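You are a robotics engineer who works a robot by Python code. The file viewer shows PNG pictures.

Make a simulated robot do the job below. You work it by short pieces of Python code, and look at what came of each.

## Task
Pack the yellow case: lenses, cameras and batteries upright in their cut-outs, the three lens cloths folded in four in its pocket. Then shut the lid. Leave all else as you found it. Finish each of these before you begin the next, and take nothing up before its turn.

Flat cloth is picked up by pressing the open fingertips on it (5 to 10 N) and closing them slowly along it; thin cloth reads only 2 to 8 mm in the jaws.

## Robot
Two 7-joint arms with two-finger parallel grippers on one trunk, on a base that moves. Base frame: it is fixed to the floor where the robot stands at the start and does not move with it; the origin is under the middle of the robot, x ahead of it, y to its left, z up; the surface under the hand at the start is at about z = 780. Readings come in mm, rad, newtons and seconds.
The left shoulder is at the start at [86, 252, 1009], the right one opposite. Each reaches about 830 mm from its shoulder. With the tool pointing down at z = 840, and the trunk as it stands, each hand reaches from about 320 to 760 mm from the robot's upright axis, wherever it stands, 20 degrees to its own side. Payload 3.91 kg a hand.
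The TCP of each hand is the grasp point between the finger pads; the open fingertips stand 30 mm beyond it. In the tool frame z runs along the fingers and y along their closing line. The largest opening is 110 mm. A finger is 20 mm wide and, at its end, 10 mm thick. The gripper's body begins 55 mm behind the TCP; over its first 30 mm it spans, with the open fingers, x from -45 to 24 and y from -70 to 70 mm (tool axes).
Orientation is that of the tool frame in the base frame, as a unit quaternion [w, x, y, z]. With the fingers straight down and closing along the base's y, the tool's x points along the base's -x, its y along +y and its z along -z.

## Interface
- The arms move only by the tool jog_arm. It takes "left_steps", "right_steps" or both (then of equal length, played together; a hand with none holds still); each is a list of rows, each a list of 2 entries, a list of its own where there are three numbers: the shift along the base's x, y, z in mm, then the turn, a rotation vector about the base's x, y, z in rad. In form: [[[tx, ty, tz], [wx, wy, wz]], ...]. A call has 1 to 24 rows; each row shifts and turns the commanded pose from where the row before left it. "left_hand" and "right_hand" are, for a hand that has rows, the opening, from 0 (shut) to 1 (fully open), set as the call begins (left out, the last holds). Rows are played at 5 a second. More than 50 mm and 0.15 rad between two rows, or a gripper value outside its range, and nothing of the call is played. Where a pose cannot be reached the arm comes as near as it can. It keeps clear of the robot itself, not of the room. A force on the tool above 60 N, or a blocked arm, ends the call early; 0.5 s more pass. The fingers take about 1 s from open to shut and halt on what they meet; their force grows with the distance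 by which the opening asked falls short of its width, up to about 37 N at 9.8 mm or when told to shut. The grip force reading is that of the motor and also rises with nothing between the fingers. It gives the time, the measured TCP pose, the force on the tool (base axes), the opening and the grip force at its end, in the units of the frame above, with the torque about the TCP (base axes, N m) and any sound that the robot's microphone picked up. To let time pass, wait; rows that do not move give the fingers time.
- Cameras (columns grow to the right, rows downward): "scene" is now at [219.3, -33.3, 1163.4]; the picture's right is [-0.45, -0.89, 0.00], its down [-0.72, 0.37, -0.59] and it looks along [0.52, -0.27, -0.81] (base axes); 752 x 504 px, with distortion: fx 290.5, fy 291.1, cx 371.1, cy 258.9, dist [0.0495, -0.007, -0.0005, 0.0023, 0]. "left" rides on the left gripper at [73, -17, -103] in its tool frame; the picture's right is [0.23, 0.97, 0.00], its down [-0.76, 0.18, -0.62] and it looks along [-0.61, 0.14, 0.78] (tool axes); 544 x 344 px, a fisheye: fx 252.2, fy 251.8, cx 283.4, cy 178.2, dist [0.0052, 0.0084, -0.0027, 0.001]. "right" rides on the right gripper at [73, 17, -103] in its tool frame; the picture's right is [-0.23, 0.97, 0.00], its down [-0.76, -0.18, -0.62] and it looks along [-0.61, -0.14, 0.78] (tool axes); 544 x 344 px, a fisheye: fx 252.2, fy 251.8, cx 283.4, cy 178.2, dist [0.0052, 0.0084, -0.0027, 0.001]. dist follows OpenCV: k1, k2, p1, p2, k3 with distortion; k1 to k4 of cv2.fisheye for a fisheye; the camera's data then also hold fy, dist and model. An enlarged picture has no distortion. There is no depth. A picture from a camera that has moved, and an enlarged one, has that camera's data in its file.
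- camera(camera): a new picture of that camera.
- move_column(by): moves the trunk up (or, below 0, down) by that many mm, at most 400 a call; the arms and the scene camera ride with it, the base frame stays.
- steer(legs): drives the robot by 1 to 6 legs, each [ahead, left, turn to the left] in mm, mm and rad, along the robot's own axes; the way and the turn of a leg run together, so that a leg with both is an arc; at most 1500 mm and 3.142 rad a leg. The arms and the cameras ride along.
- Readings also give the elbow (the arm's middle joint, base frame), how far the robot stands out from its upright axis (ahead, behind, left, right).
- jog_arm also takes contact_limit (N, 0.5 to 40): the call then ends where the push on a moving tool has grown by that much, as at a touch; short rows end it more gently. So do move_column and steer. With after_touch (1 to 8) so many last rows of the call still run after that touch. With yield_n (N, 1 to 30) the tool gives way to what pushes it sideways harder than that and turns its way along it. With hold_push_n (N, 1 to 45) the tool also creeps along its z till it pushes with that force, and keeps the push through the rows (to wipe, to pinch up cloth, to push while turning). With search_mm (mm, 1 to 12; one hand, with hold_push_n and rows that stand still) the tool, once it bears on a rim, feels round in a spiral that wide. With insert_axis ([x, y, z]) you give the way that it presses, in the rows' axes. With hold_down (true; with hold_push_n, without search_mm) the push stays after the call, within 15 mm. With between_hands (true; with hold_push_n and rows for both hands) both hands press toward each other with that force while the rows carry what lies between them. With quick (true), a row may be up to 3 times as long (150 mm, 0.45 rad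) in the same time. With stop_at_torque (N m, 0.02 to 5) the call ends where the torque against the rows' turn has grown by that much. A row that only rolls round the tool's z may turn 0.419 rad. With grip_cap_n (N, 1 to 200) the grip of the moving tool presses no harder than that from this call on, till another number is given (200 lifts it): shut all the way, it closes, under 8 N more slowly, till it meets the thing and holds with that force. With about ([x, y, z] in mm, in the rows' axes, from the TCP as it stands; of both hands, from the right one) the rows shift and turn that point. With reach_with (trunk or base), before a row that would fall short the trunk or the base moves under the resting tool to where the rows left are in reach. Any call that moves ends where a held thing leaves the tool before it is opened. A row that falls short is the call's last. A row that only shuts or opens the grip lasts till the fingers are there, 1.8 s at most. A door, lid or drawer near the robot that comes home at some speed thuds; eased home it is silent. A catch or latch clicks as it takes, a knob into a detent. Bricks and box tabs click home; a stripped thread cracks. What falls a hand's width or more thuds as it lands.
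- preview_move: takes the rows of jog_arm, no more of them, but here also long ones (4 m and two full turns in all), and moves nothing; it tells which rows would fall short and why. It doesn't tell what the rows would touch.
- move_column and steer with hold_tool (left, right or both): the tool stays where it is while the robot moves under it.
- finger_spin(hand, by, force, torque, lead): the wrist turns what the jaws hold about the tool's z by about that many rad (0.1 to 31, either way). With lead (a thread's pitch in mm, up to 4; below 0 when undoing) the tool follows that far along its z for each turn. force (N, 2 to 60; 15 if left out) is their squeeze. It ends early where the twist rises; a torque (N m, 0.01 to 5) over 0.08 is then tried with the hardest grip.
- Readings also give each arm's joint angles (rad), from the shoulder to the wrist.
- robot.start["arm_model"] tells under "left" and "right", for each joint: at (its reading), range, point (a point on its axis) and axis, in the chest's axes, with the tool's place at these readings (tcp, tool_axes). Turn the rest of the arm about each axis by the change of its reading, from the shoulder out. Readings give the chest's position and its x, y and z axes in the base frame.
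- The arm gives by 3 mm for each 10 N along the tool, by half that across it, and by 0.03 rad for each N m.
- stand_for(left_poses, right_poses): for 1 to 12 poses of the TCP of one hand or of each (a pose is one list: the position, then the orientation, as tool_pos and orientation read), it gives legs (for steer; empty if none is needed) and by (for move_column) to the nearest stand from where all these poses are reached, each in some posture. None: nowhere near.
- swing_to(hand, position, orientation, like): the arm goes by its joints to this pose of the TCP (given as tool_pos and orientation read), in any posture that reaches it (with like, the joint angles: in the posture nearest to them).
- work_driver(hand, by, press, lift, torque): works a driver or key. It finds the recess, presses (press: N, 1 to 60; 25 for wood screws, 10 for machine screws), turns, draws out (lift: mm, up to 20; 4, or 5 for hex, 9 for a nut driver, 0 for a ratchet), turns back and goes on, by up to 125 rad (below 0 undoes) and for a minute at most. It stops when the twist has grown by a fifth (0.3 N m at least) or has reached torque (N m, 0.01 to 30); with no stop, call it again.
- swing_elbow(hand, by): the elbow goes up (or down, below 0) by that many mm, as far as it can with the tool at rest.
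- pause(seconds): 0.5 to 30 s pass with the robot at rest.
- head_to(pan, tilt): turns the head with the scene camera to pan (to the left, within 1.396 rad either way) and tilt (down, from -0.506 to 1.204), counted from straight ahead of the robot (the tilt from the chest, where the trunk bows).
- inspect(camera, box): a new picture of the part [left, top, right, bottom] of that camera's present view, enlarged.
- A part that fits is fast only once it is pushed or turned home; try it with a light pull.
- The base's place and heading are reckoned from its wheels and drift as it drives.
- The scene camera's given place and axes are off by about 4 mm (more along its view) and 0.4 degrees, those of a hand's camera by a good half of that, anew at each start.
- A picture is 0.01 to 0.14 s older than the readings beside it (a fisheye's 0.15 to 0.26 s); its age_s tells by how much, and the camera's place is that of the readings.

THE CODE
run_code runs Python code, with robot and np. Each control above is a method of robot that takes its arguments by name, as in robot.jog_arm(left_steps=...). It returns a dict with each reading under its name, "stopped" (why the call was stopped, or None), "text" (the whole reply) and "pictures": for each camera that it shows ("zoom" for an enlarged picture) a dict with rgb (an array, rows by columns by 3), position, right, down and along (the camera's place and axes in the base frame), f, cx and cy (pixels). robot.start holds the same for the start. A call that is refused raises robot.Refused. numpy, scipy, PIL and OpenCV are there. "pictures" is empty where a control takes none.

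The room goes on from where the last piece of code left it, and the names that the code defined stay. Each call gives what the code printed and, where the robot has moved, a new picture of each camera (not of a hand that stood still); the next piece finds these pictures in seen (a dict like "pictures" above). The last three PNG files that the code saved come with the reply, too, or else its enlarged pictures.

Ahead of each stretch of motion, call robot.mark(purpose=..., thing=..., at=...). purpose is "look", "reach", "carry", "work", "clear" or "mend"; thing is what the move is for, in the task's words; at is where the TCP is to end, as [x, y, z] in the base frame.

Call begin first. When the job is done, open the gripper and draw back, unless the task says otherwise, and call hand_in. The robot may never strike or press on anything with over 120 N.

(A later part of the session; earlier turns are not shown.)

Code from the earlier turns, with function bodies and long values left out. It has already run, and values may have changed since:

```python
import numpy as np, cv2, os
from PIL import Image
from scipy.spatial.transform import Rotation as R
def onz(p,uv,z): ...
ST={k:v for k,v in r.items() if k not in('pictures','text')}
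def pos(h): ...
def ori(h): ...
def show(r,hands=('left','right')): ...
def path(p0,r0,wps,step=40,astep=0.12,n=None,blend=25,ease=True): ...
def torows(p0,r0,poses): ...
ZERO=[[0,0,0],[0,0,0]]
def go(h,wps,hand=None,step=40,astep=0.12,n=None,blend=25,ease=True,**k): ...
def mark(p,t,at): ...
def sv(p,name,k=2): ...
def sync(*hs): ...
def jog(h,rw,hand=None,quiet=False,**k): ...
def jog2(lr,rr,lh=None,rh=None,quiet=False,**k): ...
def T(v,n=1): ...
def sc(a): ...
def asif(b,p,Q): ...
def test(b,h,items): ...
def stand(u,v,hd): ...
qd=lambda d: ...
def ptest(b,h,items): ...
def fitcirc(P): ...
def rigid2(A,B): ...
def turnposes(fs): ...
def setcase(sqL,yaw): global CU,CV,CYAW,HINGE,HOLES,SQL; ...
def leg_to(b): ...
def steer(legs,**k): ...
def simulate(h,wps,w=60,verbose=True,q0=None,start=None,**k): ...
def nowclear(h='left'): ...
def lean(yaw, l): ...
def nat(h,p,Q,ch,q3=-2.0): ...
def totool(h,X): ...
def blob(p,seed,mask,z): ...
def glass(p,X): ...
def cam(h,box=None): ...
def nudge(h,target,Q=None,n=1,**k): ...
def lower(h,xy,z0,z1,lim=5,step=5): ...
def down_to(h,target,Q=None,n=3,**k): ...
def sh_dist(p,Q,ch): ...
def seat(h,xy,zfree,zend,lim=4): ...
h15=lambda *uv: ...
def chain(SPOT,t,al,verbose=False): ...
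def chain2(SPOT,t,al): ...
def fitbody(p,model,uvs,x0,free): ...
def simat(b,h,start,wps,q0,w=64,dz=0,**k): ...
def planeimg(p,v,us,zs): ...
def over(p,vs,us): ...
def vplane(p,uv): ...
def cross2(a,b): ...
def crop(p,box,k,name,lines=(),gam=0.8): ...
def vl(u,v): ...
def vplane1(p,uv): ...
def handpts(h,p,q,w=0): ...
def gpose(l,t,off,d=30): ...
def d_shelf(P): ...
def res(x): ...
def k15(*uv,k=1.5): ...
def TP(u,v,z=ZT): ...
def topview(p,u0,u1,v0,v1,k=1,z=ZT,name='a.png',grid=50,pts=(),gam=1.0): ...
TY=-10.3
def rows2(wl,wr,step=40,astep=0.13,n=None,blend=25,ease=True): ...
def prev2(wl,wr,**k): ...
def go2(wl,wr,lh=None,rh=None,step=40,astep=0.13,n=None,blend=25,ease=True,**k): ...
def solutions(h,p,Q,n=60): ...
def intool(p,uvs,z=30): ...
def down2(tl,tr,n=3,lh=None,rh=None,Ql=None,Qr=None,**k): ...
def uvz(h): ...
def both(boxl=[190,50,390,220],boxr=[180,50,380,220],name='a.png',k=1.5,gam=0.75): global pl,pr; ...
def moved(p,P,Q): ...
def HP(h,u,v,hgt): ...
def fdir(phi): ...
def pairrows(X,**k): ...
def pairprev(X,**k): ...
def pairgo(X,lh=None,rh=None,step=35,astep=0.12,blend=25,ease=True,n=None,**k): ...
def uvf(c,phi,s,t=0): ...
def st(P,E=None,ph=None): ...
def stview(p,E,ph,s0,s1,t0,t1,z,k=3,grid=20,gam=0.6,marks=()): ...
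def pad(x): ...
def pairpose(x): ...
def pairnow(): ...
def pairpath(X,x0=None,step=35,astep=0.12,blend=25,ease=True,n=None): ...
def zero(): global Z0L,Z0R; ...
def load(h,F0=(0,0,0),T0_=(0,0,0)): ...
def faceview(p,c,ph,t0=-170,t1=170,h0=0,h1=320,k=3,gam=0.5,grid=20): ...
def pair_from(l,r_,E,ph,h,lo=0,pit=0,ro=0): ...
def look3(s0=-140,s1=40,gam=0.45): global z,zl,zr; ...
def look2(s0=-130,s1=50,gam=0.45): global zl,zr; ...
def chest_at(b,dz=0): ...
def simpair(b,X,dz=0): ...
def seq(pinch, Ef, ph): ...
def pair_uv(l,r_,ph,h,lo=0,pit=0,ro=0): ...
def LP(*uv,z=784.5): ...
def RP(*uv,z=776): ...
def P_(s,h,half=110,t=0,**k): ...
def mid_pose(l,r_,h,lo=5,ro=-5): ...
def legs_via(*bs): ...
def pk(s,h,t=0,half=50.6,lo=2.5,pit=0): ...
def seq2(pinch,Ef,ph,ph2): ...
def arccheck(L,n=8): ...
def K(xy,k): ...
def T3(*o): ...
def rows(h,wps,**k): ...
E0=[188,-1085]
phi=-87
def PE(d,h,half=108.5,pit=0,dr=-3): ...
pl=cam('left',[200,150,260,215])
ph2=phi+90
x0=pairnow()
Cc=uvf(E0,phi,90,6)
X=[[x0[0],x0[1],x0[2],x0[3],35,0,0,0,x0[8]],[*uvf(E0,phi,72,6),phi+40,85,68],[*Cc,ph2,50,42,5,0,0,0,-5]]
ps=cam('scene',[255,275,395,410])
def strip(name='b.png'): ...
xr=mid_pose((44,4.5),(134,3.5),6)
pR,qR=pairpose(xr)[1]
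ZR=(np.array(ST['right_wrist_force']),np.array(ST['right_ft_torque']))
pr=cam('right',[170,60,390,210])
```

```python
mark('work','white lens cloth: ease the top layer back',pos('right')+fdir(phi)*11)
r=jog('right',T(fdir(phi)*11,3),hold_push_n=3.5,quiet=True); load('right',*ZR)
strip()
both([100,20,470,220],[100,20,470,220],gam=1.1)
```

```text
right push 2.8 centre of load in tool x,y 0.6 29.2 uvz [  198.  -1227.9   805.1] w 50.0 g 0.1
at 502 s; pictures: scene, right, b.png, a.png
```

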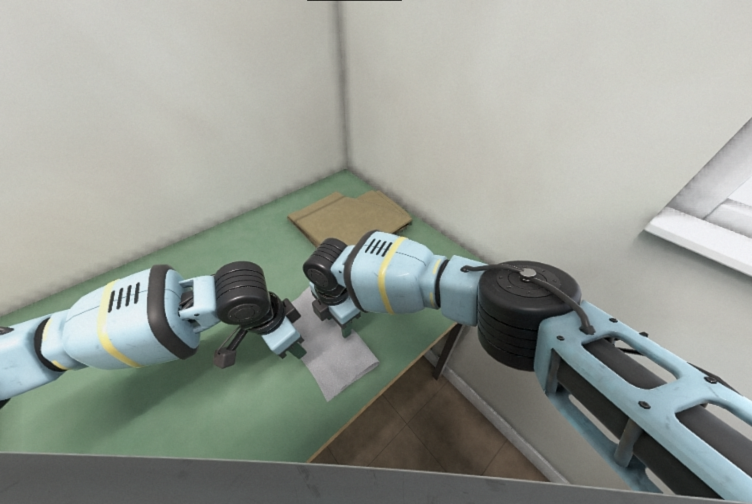

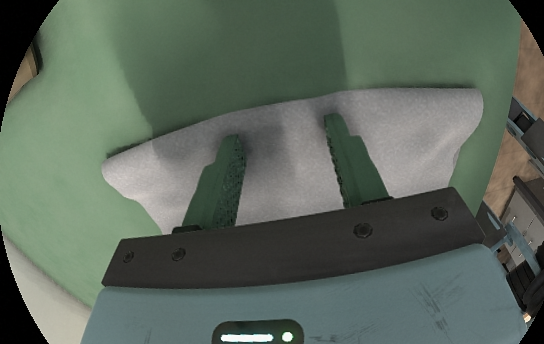

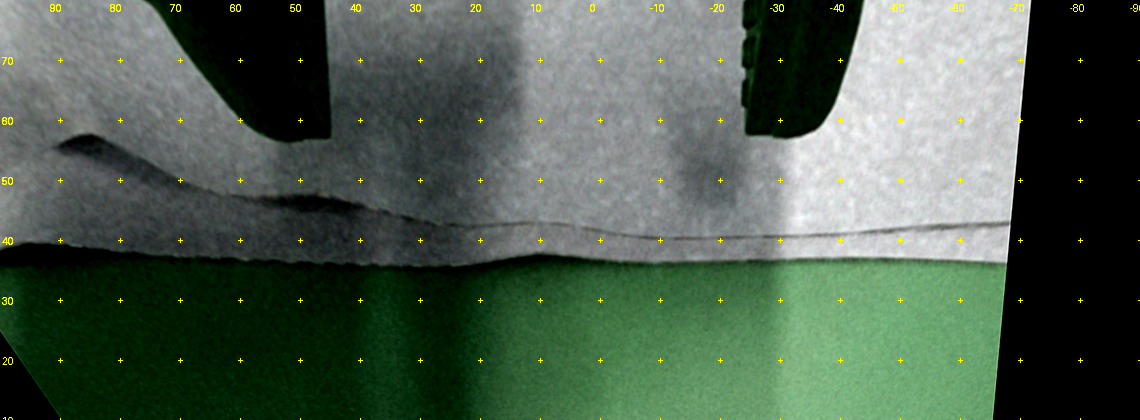

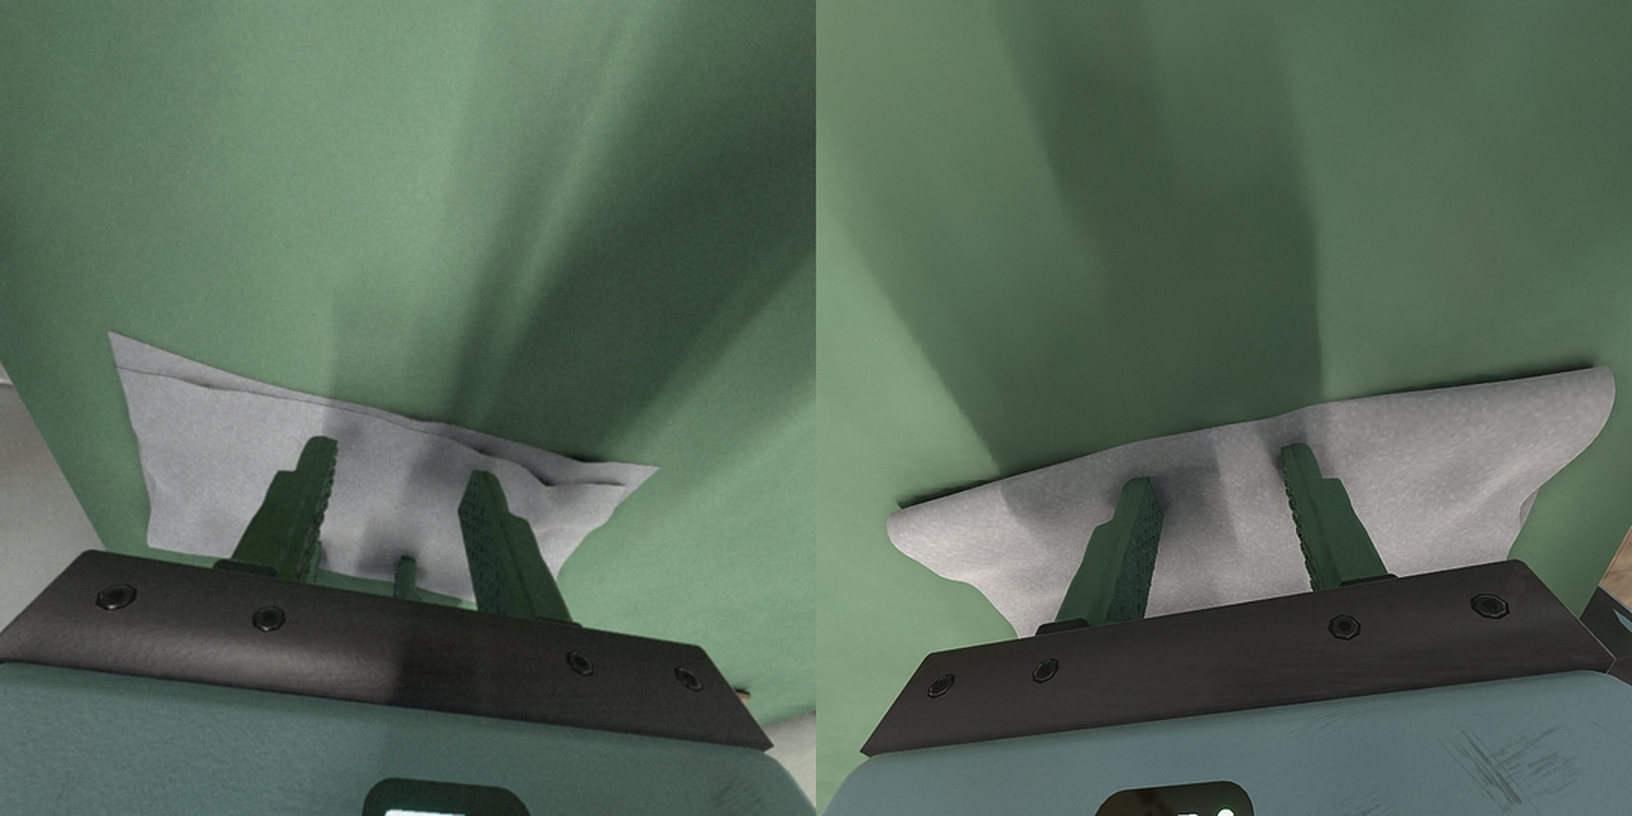

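```python
sync('left')
xl=pair_uv(uvf(E0,phi,48.3,4.5),uvf(E0,phi,150,3.5),ph2,5,5,1.8,-5); pL,qL=pairpose(xl)[0]
mark('reach','white lens cloth: its middle line',pL)
r=go('left',[(pL,qL)],step=16,quiet=True)
ZL=(np.array(ST['left_wrist_force']),np.array(ST['left_ft_torque'])); print(ZL)
r=jog('left',[ZERO]*6,hold_push_n=7,quiet=True); load('left',*ZL); load('right',*ZR)
def lz(name='a.png'):
    global pl
    pl=cam('left',[205,85,365,165]); a=pl['rgb'].astype(float); sv(np.clip((a-30)*1.7,0,255).astype(np.uint8)[130:400],name,k=2.6)
lz()
```

```text
(array([0.6, 0.2, 0.7]), array([-0.01,  0.08, -0.01]))
left push 7.1 centre of load in tool x,y 7.0 37.6 uvz [  194.6 -1128.7   813. ] w 50.0 g 0.2
right push 2.9 centre of load in tool x,y 2.3 31.2 uvz [  197.8 -1228.3   805.1] w 50.0 g 0.0
at 505 s; pictures: scene, left, a.png
```

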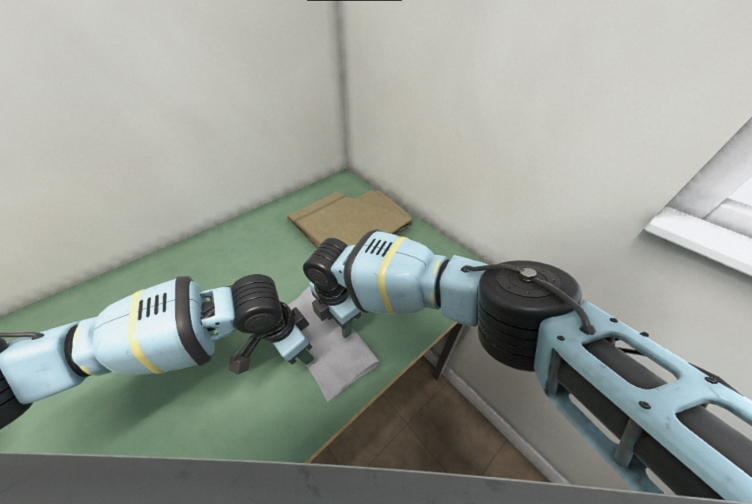

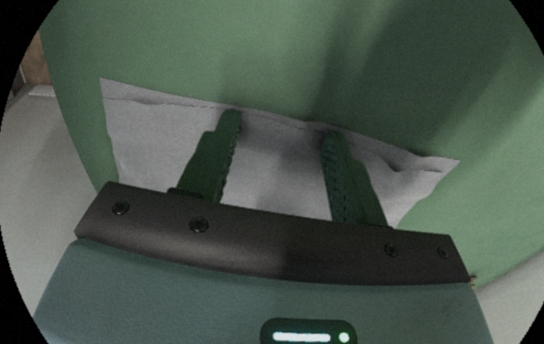

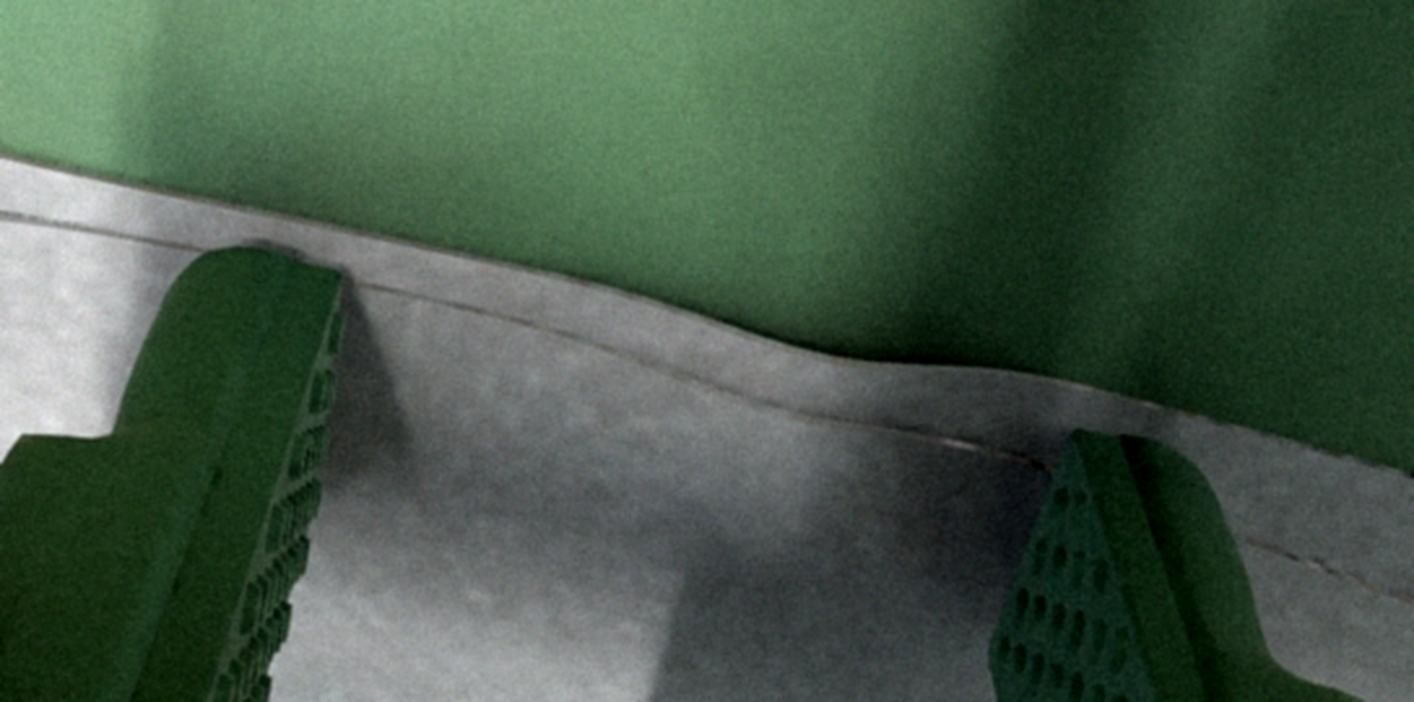

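```python
mark('work','white lens cloth: ease the top layer back',pos('right')+fdir(phi)*7)
r=jog('right',T(fdir(phi)*7,2),hold_push_n=3.5,quiet=True); load('left',*ZL); load('right',*ZR)
lz()
pr=cam('right',[100,20,470,220]); sv(pr,'b.png',k=1.5)
```

```text
left push 6.9 centre of load in tool x,y 9.8 34.0 uvz [  194.5 -1128.7   812.9] w 50.0 g 0.1
right push 3.0 centre of load in tool x,y -9.5 19.5 uvz [  198.5 -1234.7   804.9] w 50.0 g 0.4
at 506 s; pictures: scene, right, a.png, b.png
```

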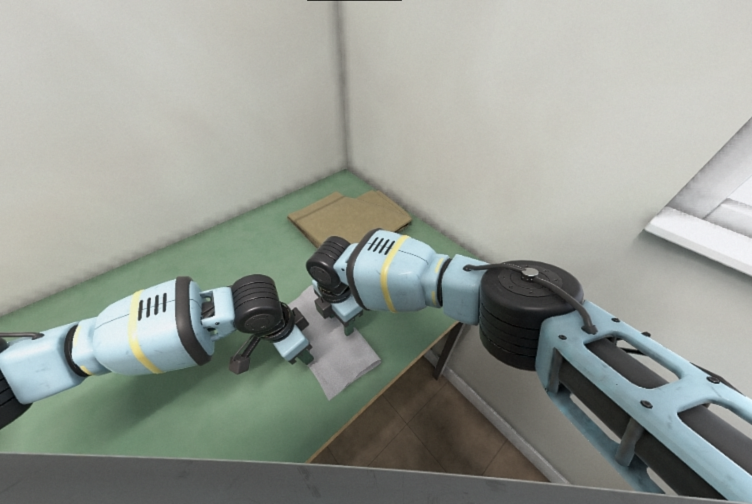

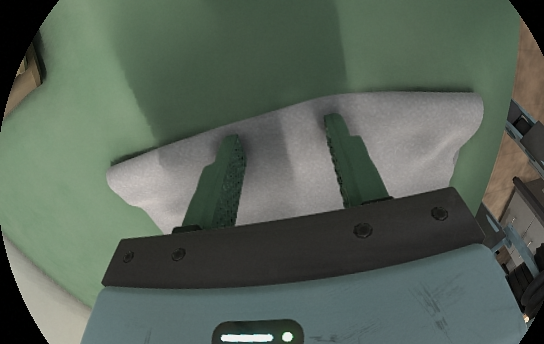

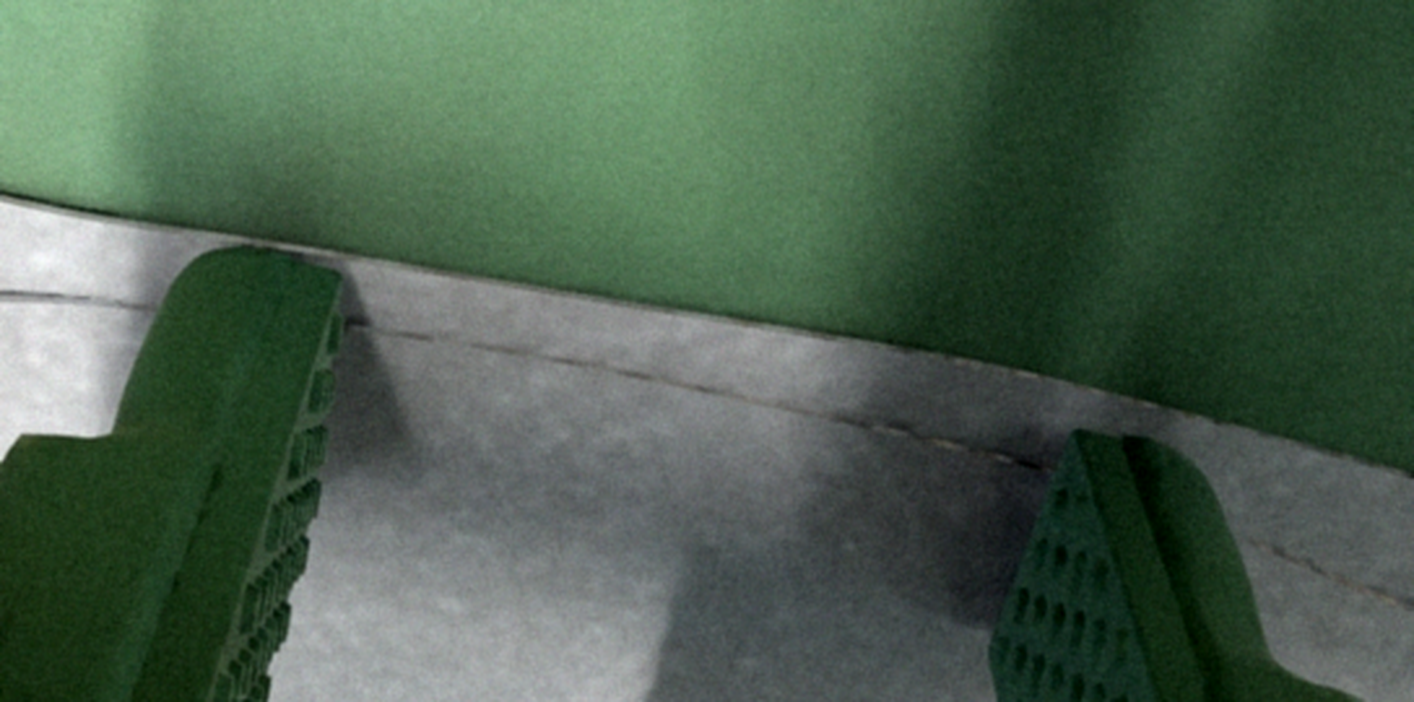

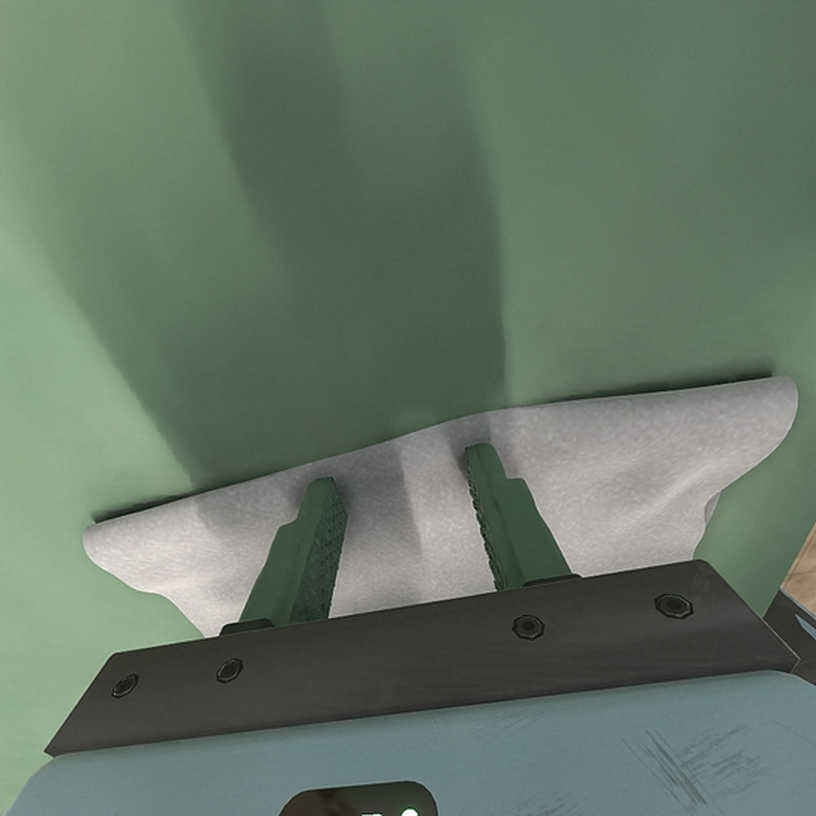

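```python
p0,q0=pos('left'),ori('left')
A=np.array([10,30,30.]); PA=p0+q0.apply(A)
q1=R.from_rotvec(fdir(ph2+90)*np.radians(0.2))*lean(TY+ph2+2-90,-17)
p1=PA-q1.apply(A)
print(p1-p0,np.degrees((q1*q0.inv()).as_rotvec()),st(p1+q1.apply([10,-30,30])),st(PA),(p1+q1.apply([10,-30,30]))[2]-PA[2])
rl=torows(p0,q0,path(p0,q0,[(p1,q1)],n=3,ease=False))+[ZERO]*3
mark('work','white lens cloth: pinch the middle line',p1)
r=jog2(rl,[ZERO]*6,hold_push_n=8,quiet=True); load('left',*ZL); load('right',*ZR)
lz()
```

```text
[-0.122  2.862 -0.162] [-7.064 -0.184  2.044] [[ 41.4 -26.4]] [[39.3 33.6]] 0.2093115002818422
left push 6.1 centre of load in tool x,y 18.6 32.7 uvz [  194.1 -1125.7   813. ] w 50.0 g 0.1
right push 7.7 centre of load in tool x,y -3.8 22.7 uvz [  198.4 -1234.6   804.8] w 50.0 g 0.3
at 507 s; pictures: scene, left, a.png
```

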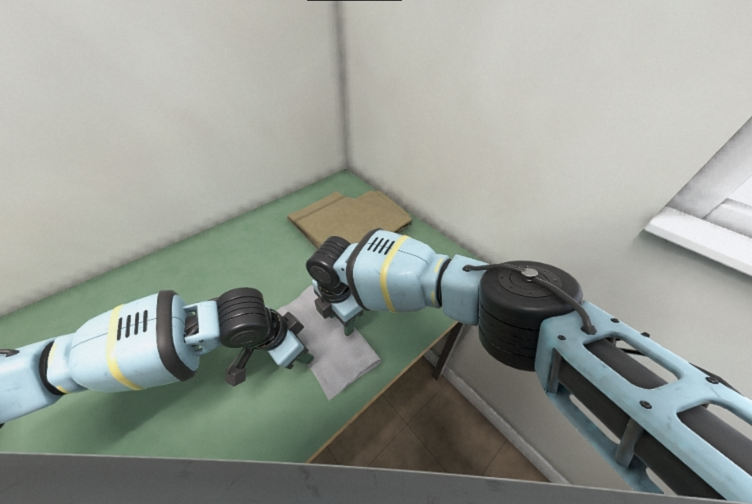

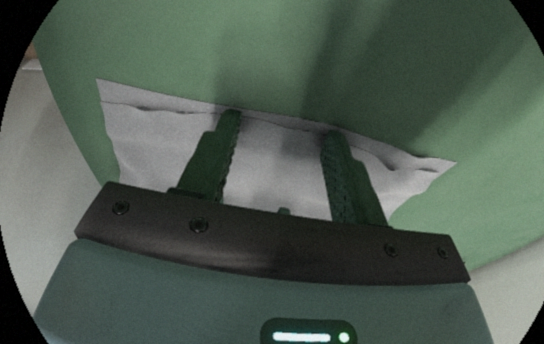

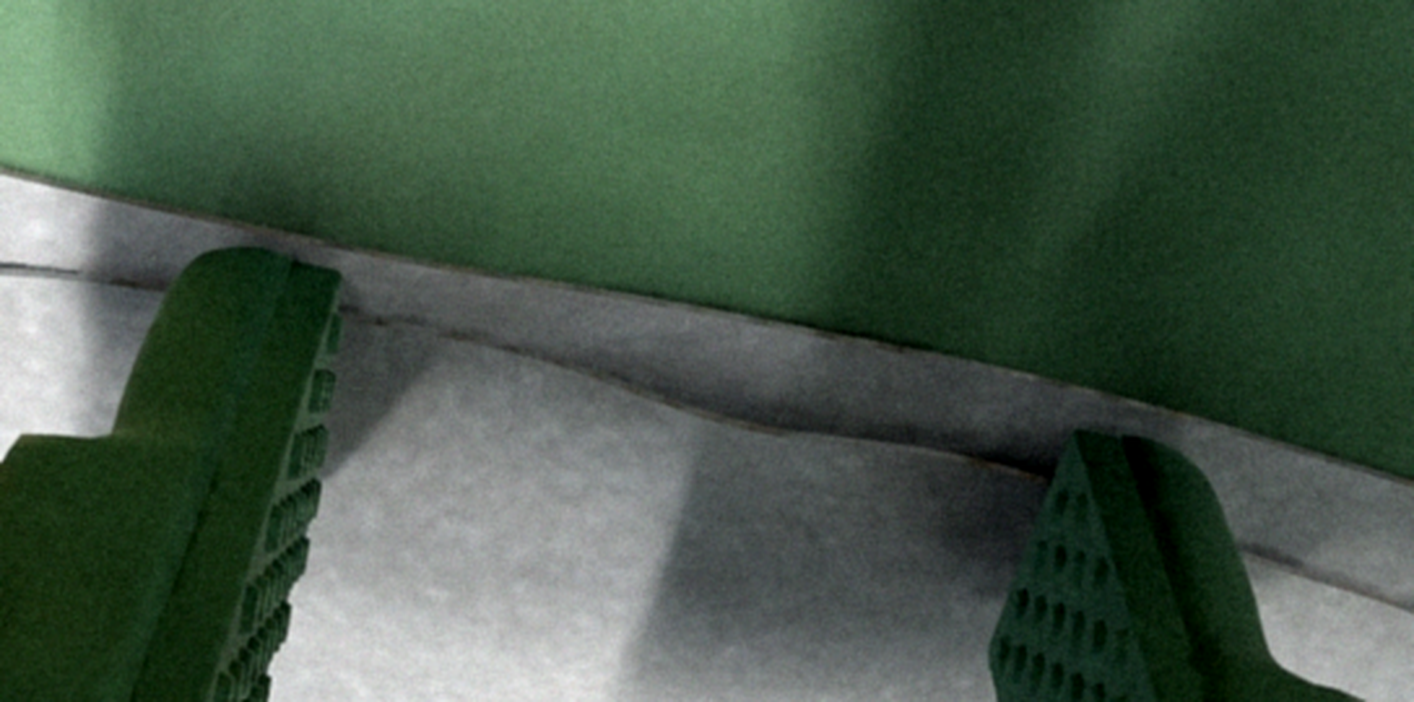

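```python
e2=fdir(ph2+90); f2=fdir(ph2)
def tilt(deg): a=np.radians(deg); return [[list(map(float,f2*30*a)),list(map(float,e2*a))]]
r=jog2(tilt(-0.9)+[ZERO]*3,tilt(0.45)+[ZERO]*3,hold_push_n=8,quiet=True); load('left',*ZL); load('right',*ZR); show(r)
lz()
```

```text
left push 7.9 centre of load in tool x,y 14.6 -13.6 uvz [  193.9 -1125.8   812.9] w 50.0 g 0.1
right push 7.1 centre of load in tool x,y -3.0 -12.5 uvz [  198.9 -1234.7   804.8] w 50.0 g 0.2
t 508.3 stopped: None
left [  269.9 -1011.1   812.9] z [-0.029 -0.297 -0.954] yaw -95.4 F [1.0, 0.8, 8.8] T [0.06, 0.17, -0.03] w 50.0 g 0.1 q [1.086, 0.817, -1.314, 1.986, 0.845, -1.19, 0.384] elb [387.0, -671.0, 1040.9]
right [  255.3 -1119.2   804.8] z [-0.003  0.    -1.   ] yaw 82.8 F [-2.3, 3.0, 7.1] T [0.11, -0.07, 0.05] w 50.0 g 0.2 q [1.511, -0.194, -1.751, 0.873, 1.356, -1.267, -1.208] elb [-32.9, -1160.1, 1093.0]
  > left joints allow a turn about the tool's z of: [4.189, -3.665]
  > right joints allow a turn about the tool's z of: [4.363, -1.745]
at 508 s; pictures: scene, a.png
```

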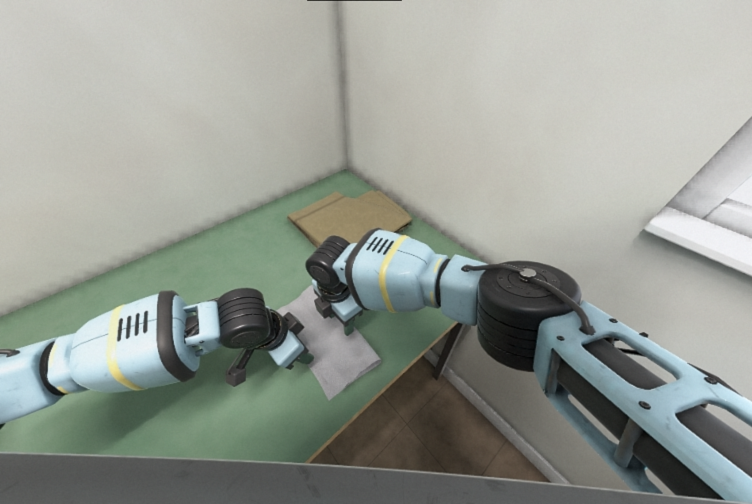

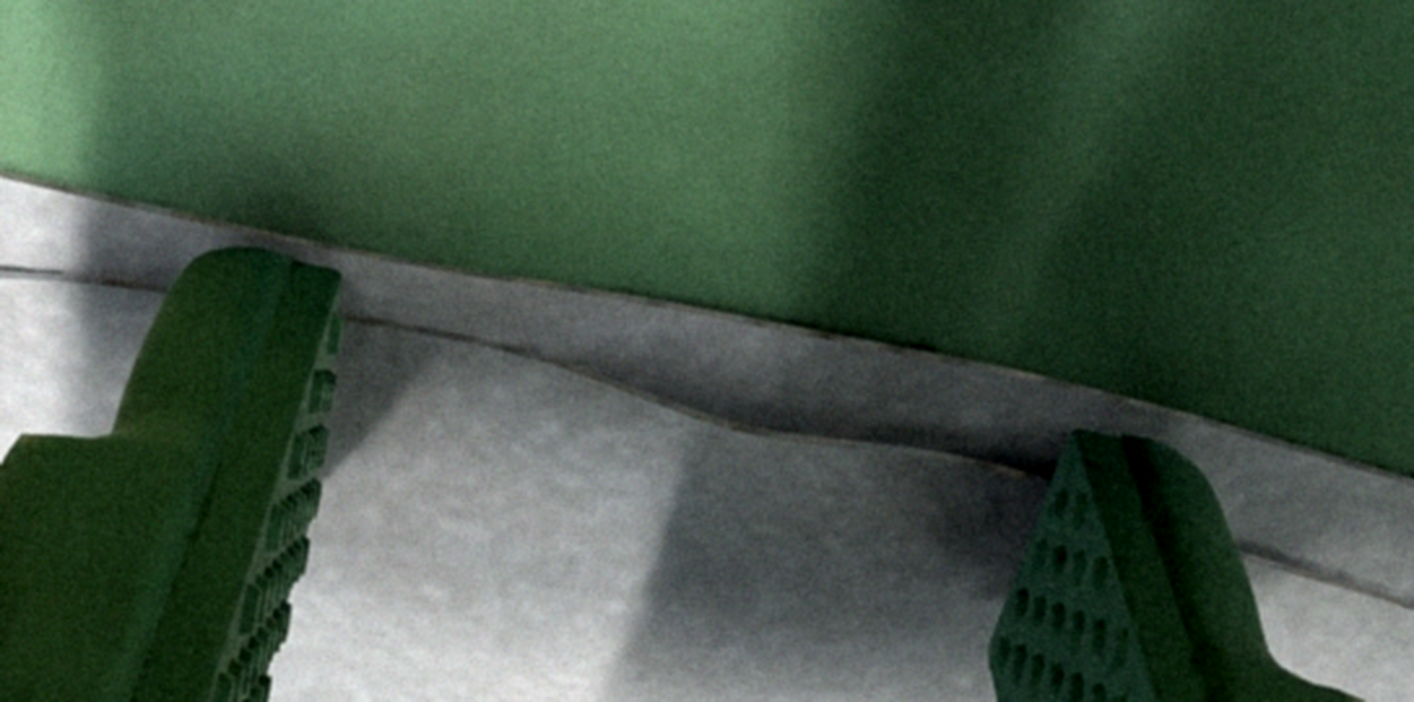

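```python
r=jog2([ZERO]*8,[ZERO]*8,lh=0,rh=0,hold_push_n=8,grip_cap_n=7.5)
ps=cam('scene',[255,275,395,410]); sv((255*(ps['rgb']/255.)**1.3).astype(np.uint8),'b.png',k=1.3)
both([150,60,430,210],[140,60,420,210],gam=0.9)
```

```text
t 513.5 stopped: None
left [  269.2 -1011.8   812.8] z [-0.025 -0.298 -0.954] yaw -95.4 F [-0.9, -0.2, 8.3] T [-0.01, 0.11, 0.0] w 11.5 g 5.0 q [1.082, 0.815, -1.311, 1.99, 0.838, -1.192, 0.387] elb [385.9, -672.0, 1040.1]
right [  255.8 -1120.4   804.8] z [ 0.001  0.001 -1.   ] yaw 83.1 F [0.6, 1.0, 8.1] T [0.05, -0.06, 0.02] w 5.8 g 8.3 q [1.508, -0.192, -1.744, 0.871, 1.351, -1.267, -1.215] elb [-34.1, -1161.0, 1092.0]
  > left joints allow a turn about the tool's z of: [4.189, -3.665]
  > right joints allow a turn about the tool's z of: [4.363, -1.745]
at 514 s; pictures: scene, right, left, b.png, a.png
```

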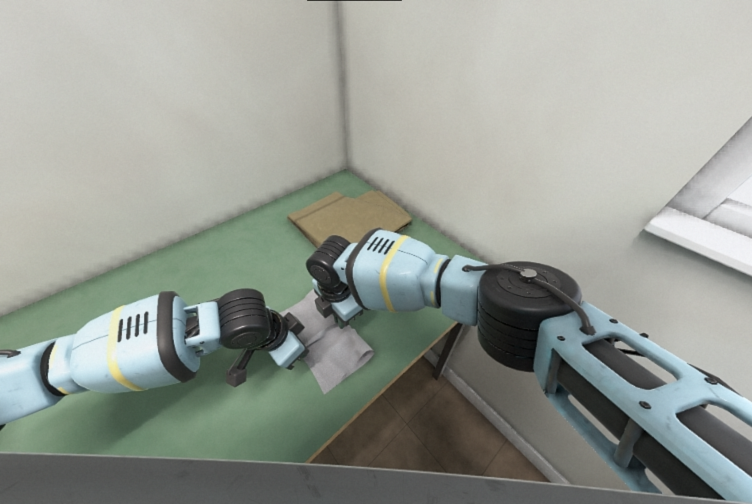

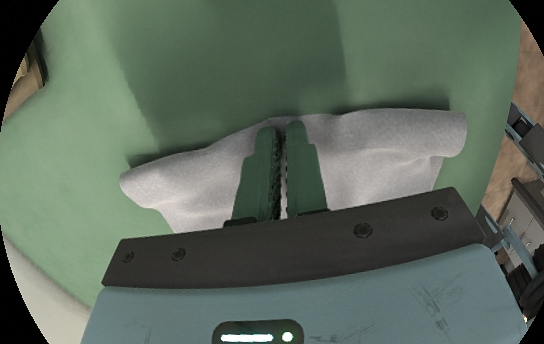

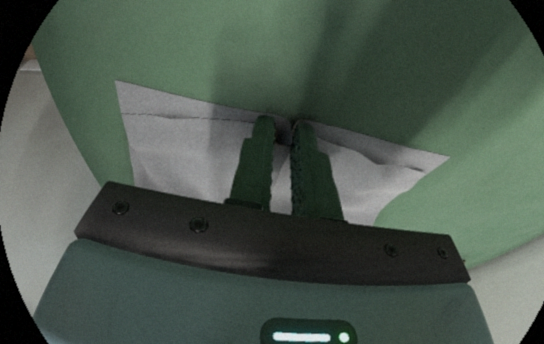

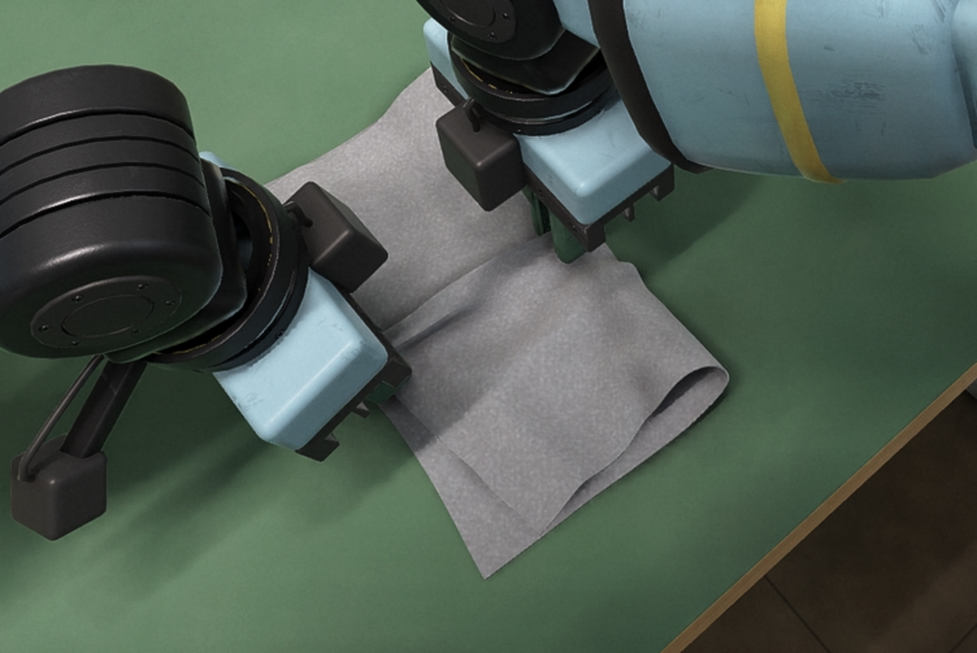

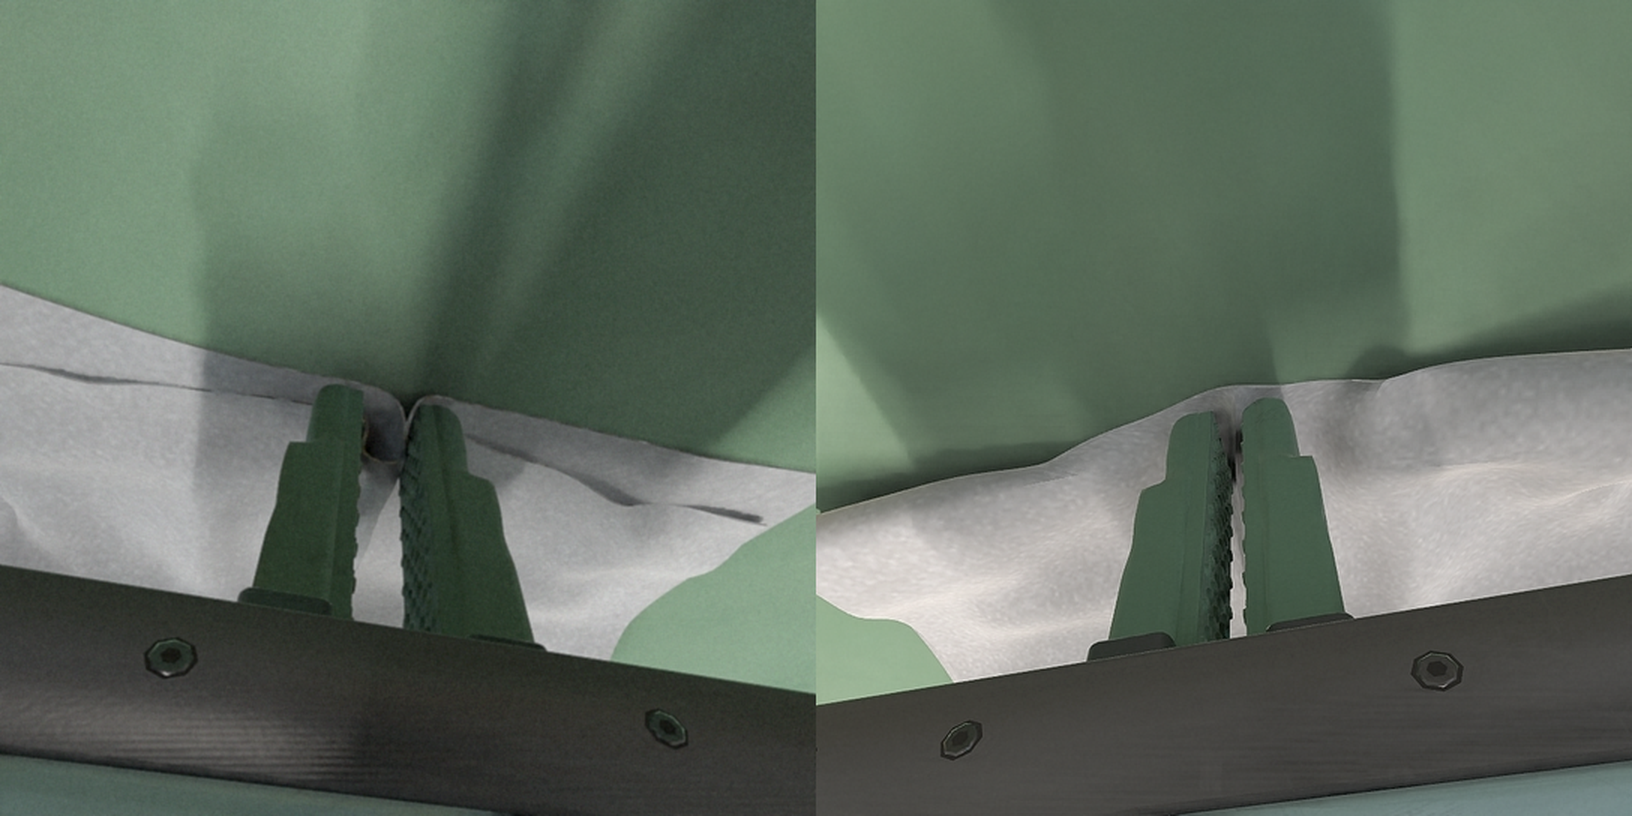

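```python
r=jog2([ZERO]*2,[ZERO]*2,lh=0,rh=0,hold_push_n=6,grip_cap_n=25)
print(pairnow().round(1))
both([210,80,370,180],[200,80,360,180],gam=0.8)
```

```text
t 514.4 stopped: None
left [  270. -1012.   813.] z [-0.025 -0.298 -0.954] yaw -95.4 F [-0.6, -0.8, 6.3] T [0.0, 0.08, 0.01] w 9.0 g 23.8 q [1.084, 0.815, -1.311, 1.988, 0.838, -1.194, 0.386] elb [385.9, -672.0, 1040.1]
right [  255.9 -1120.3   804.9] z [ 0.001 -0.002 -1.   ] yaw 82.7 F [0.4, 1.6, 6.0] T [0.07, -0.07, 0.03] w 4.2 g 20.5 q [1.51, -0.19, -1.744, 0.876, 1.346, -1.267, -1.203] elb [-34.0, -1161.1, 1093.0]
  > left joints allow a turn about the tool's z of: [4.189, -3.665]
  > right joints allow a turn about the tool's z of: [4.363, -1.745]
[  197.4 -1185.7     4.9    50.1     1.4     8.7    -0.1     1.      3.9    -8.8]
at 514 s; pictures: scene, a.png
```

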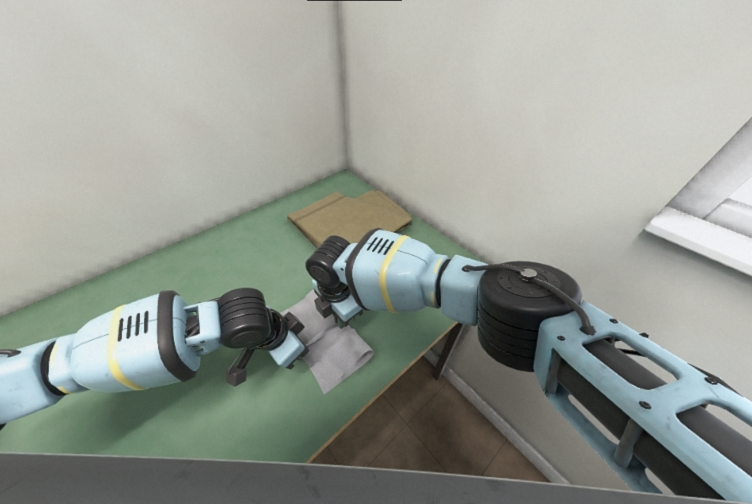

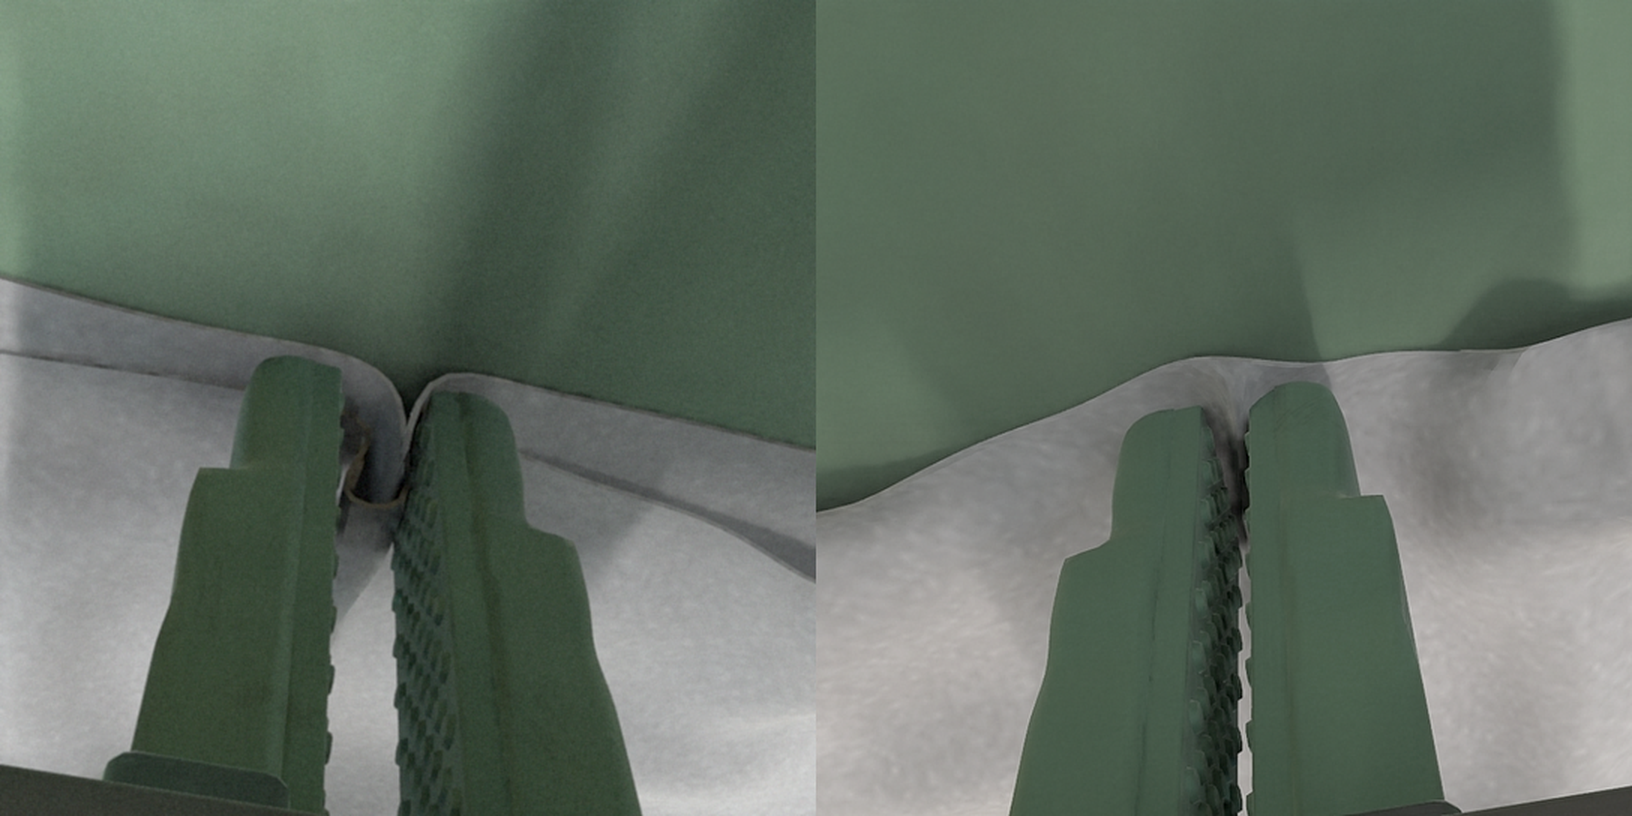

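```python
sync(); x0=pairnow()
X=[[x0[0],x0[1],x0[2]-1,x0[3],12,8.7,0,0,3,-8.8],[x0[0],x0[1],3,x0[3],60,8.2,0,0,1,-8.2],[170,-1192,-10,50.3,130,7,0,0,0,-7],[95,-1203,-35.7,50.3,190,6,0,0,0,-6]]
simpair(np.array(ST['robot x, y, heading']),X)
pairprev(X,step=35)
mark('carry','white lens cloth: second fold, lift',pairpose(X[-1])[0][0])
r=pairgo(X[:2],n=5,blend=5)
both([170,20,400,220],[170,20,400,220],gam=0.85)
```

```text
[  197. -1186.     4.    50.    12.] ok sw 395 q6 -1.20 q7 0.37 vmin -1116 | ok sw 600 q6 -1.29 q7 -1.20 vmin -1402
   [  197. -1186.     3.    50.    60.] ok sw 375 q6 -1.32 q7 0.38 vmin -1120 | ok sw 586 q6 -1.36 q7 -1.13 vmin -1420
   [  170. -1192.   -10.    50.   130.] ok sw 360 q6 -1.47 q7 0.21 vmin -1137 | ok sw 534 q6 -1.47 q7 -0.75 vmin -1470
   [   95. -1203.   -36.    50.   190.] ok sw 357 q6 -1.61 q7 -0.06 vmin -1172 | ok sw 432 q6 -1.58 q7 -0.07 vmin -1530
9 rows: every row is in reach
t 515.9 stopped: None
left [  271.2 -1011.9   868.4] z [-0.037 -0.276 -0.961] yaw -97.3 F [0.2, -0.3, 0.6] T [0.01, 0.03, 0.0] w 8.5 g 22.5 q [1.169, 0.841, -1.258, 2.082, 0.96, -1.321, 0.37] elb [398.1, -676.0, 1061.9]
right [  255.8 -1120.4   861.5] z [-0.004 -0.001 -1.   ] yaw 82.8 F [0.0, 0.5, -0.2] T [0.0, 0.0, 0.01] w 1.8 g 22.2 q [1.597, -0.138, -1.684, 1.026, 1.368, -1.37, -1.138] elb [-38.1, -1182.9, 1120.0]
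  > left joints allow a turn about the tool's z of: [3.84, -3.665]
  > right joints allow a turn about the tool's z of: [4.189, -1.745]
pair [  197.6 -1185.3     3.     50.6    57.3     8.      0.2    -0.4     1.5    -8.1]
at 516 s; pictures: scene, right, left, a.png
```

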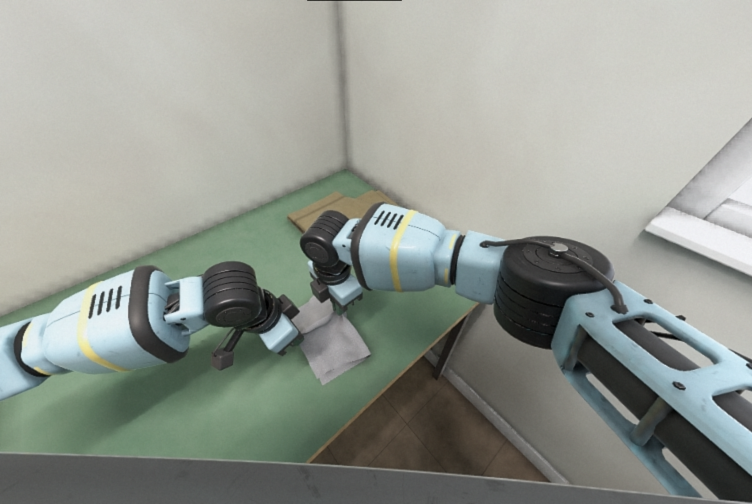

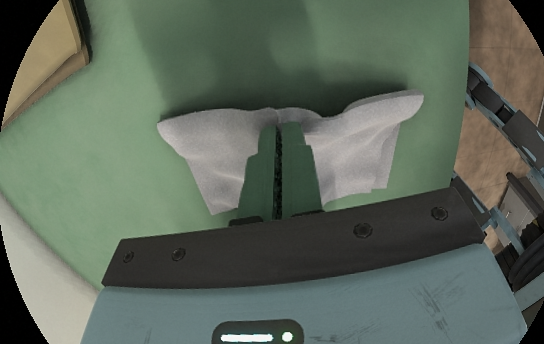

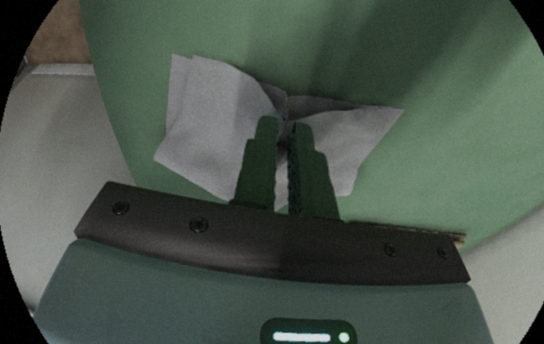

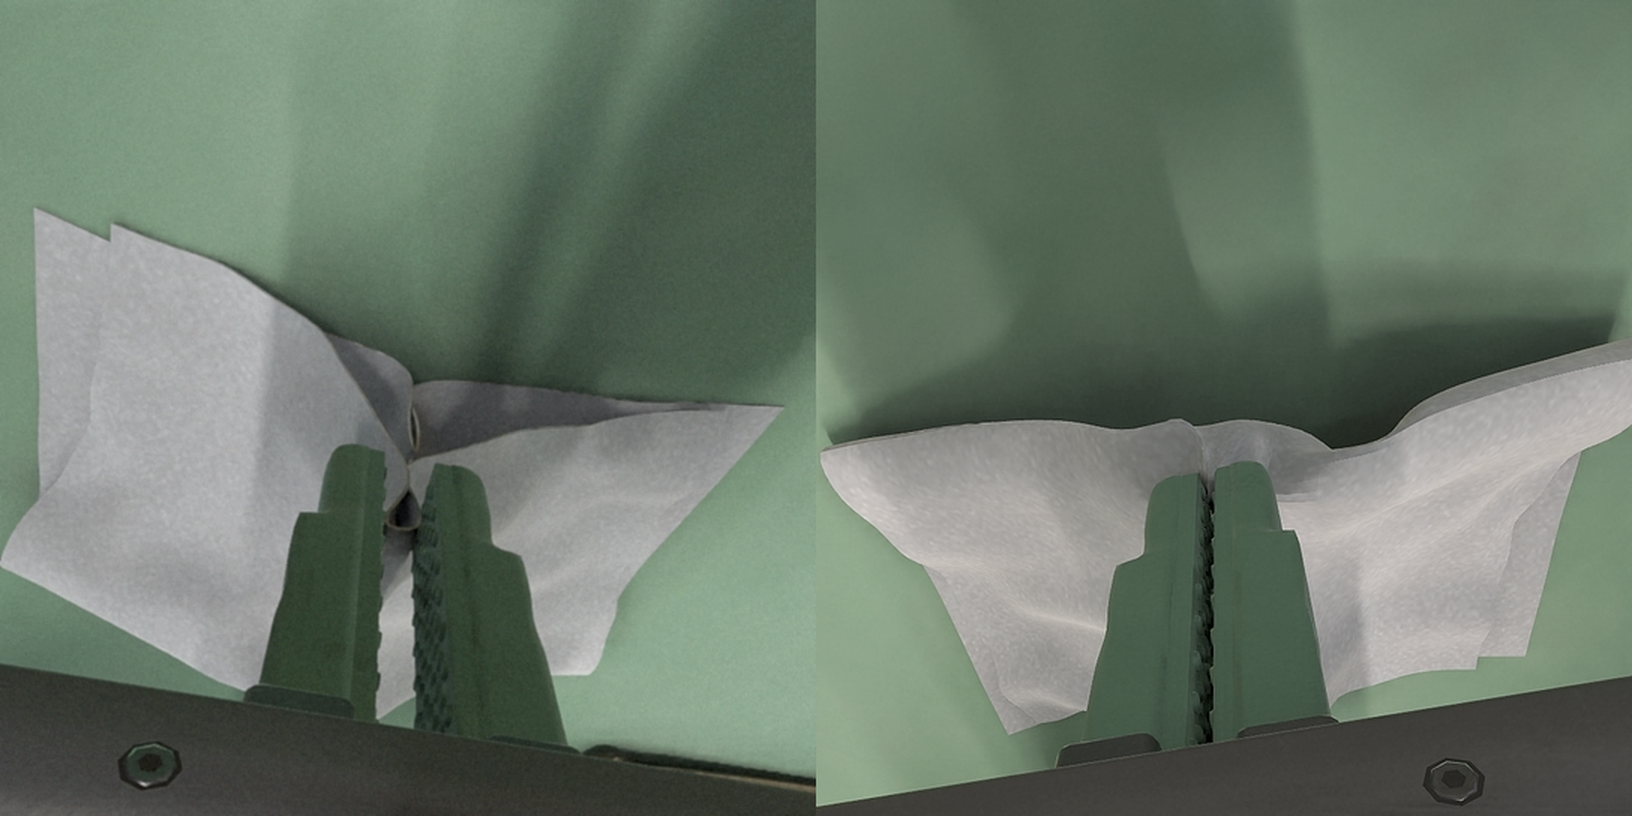

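```python
pl=cam('left',[250,85,325,160]); a=pl['rgb'].astype(float); sv(np.clip((a-15)*1.7,0,255).astype(np.uint8),'a.png',k=2)
ps=cam('scene',[270,285,385,395]); sv((255*(ps['rgb']/255.)**1.2).astype(np.uint8),'b.png',k=1.5)
```

```text
at 516 s; pictures: a.png, b.png
```

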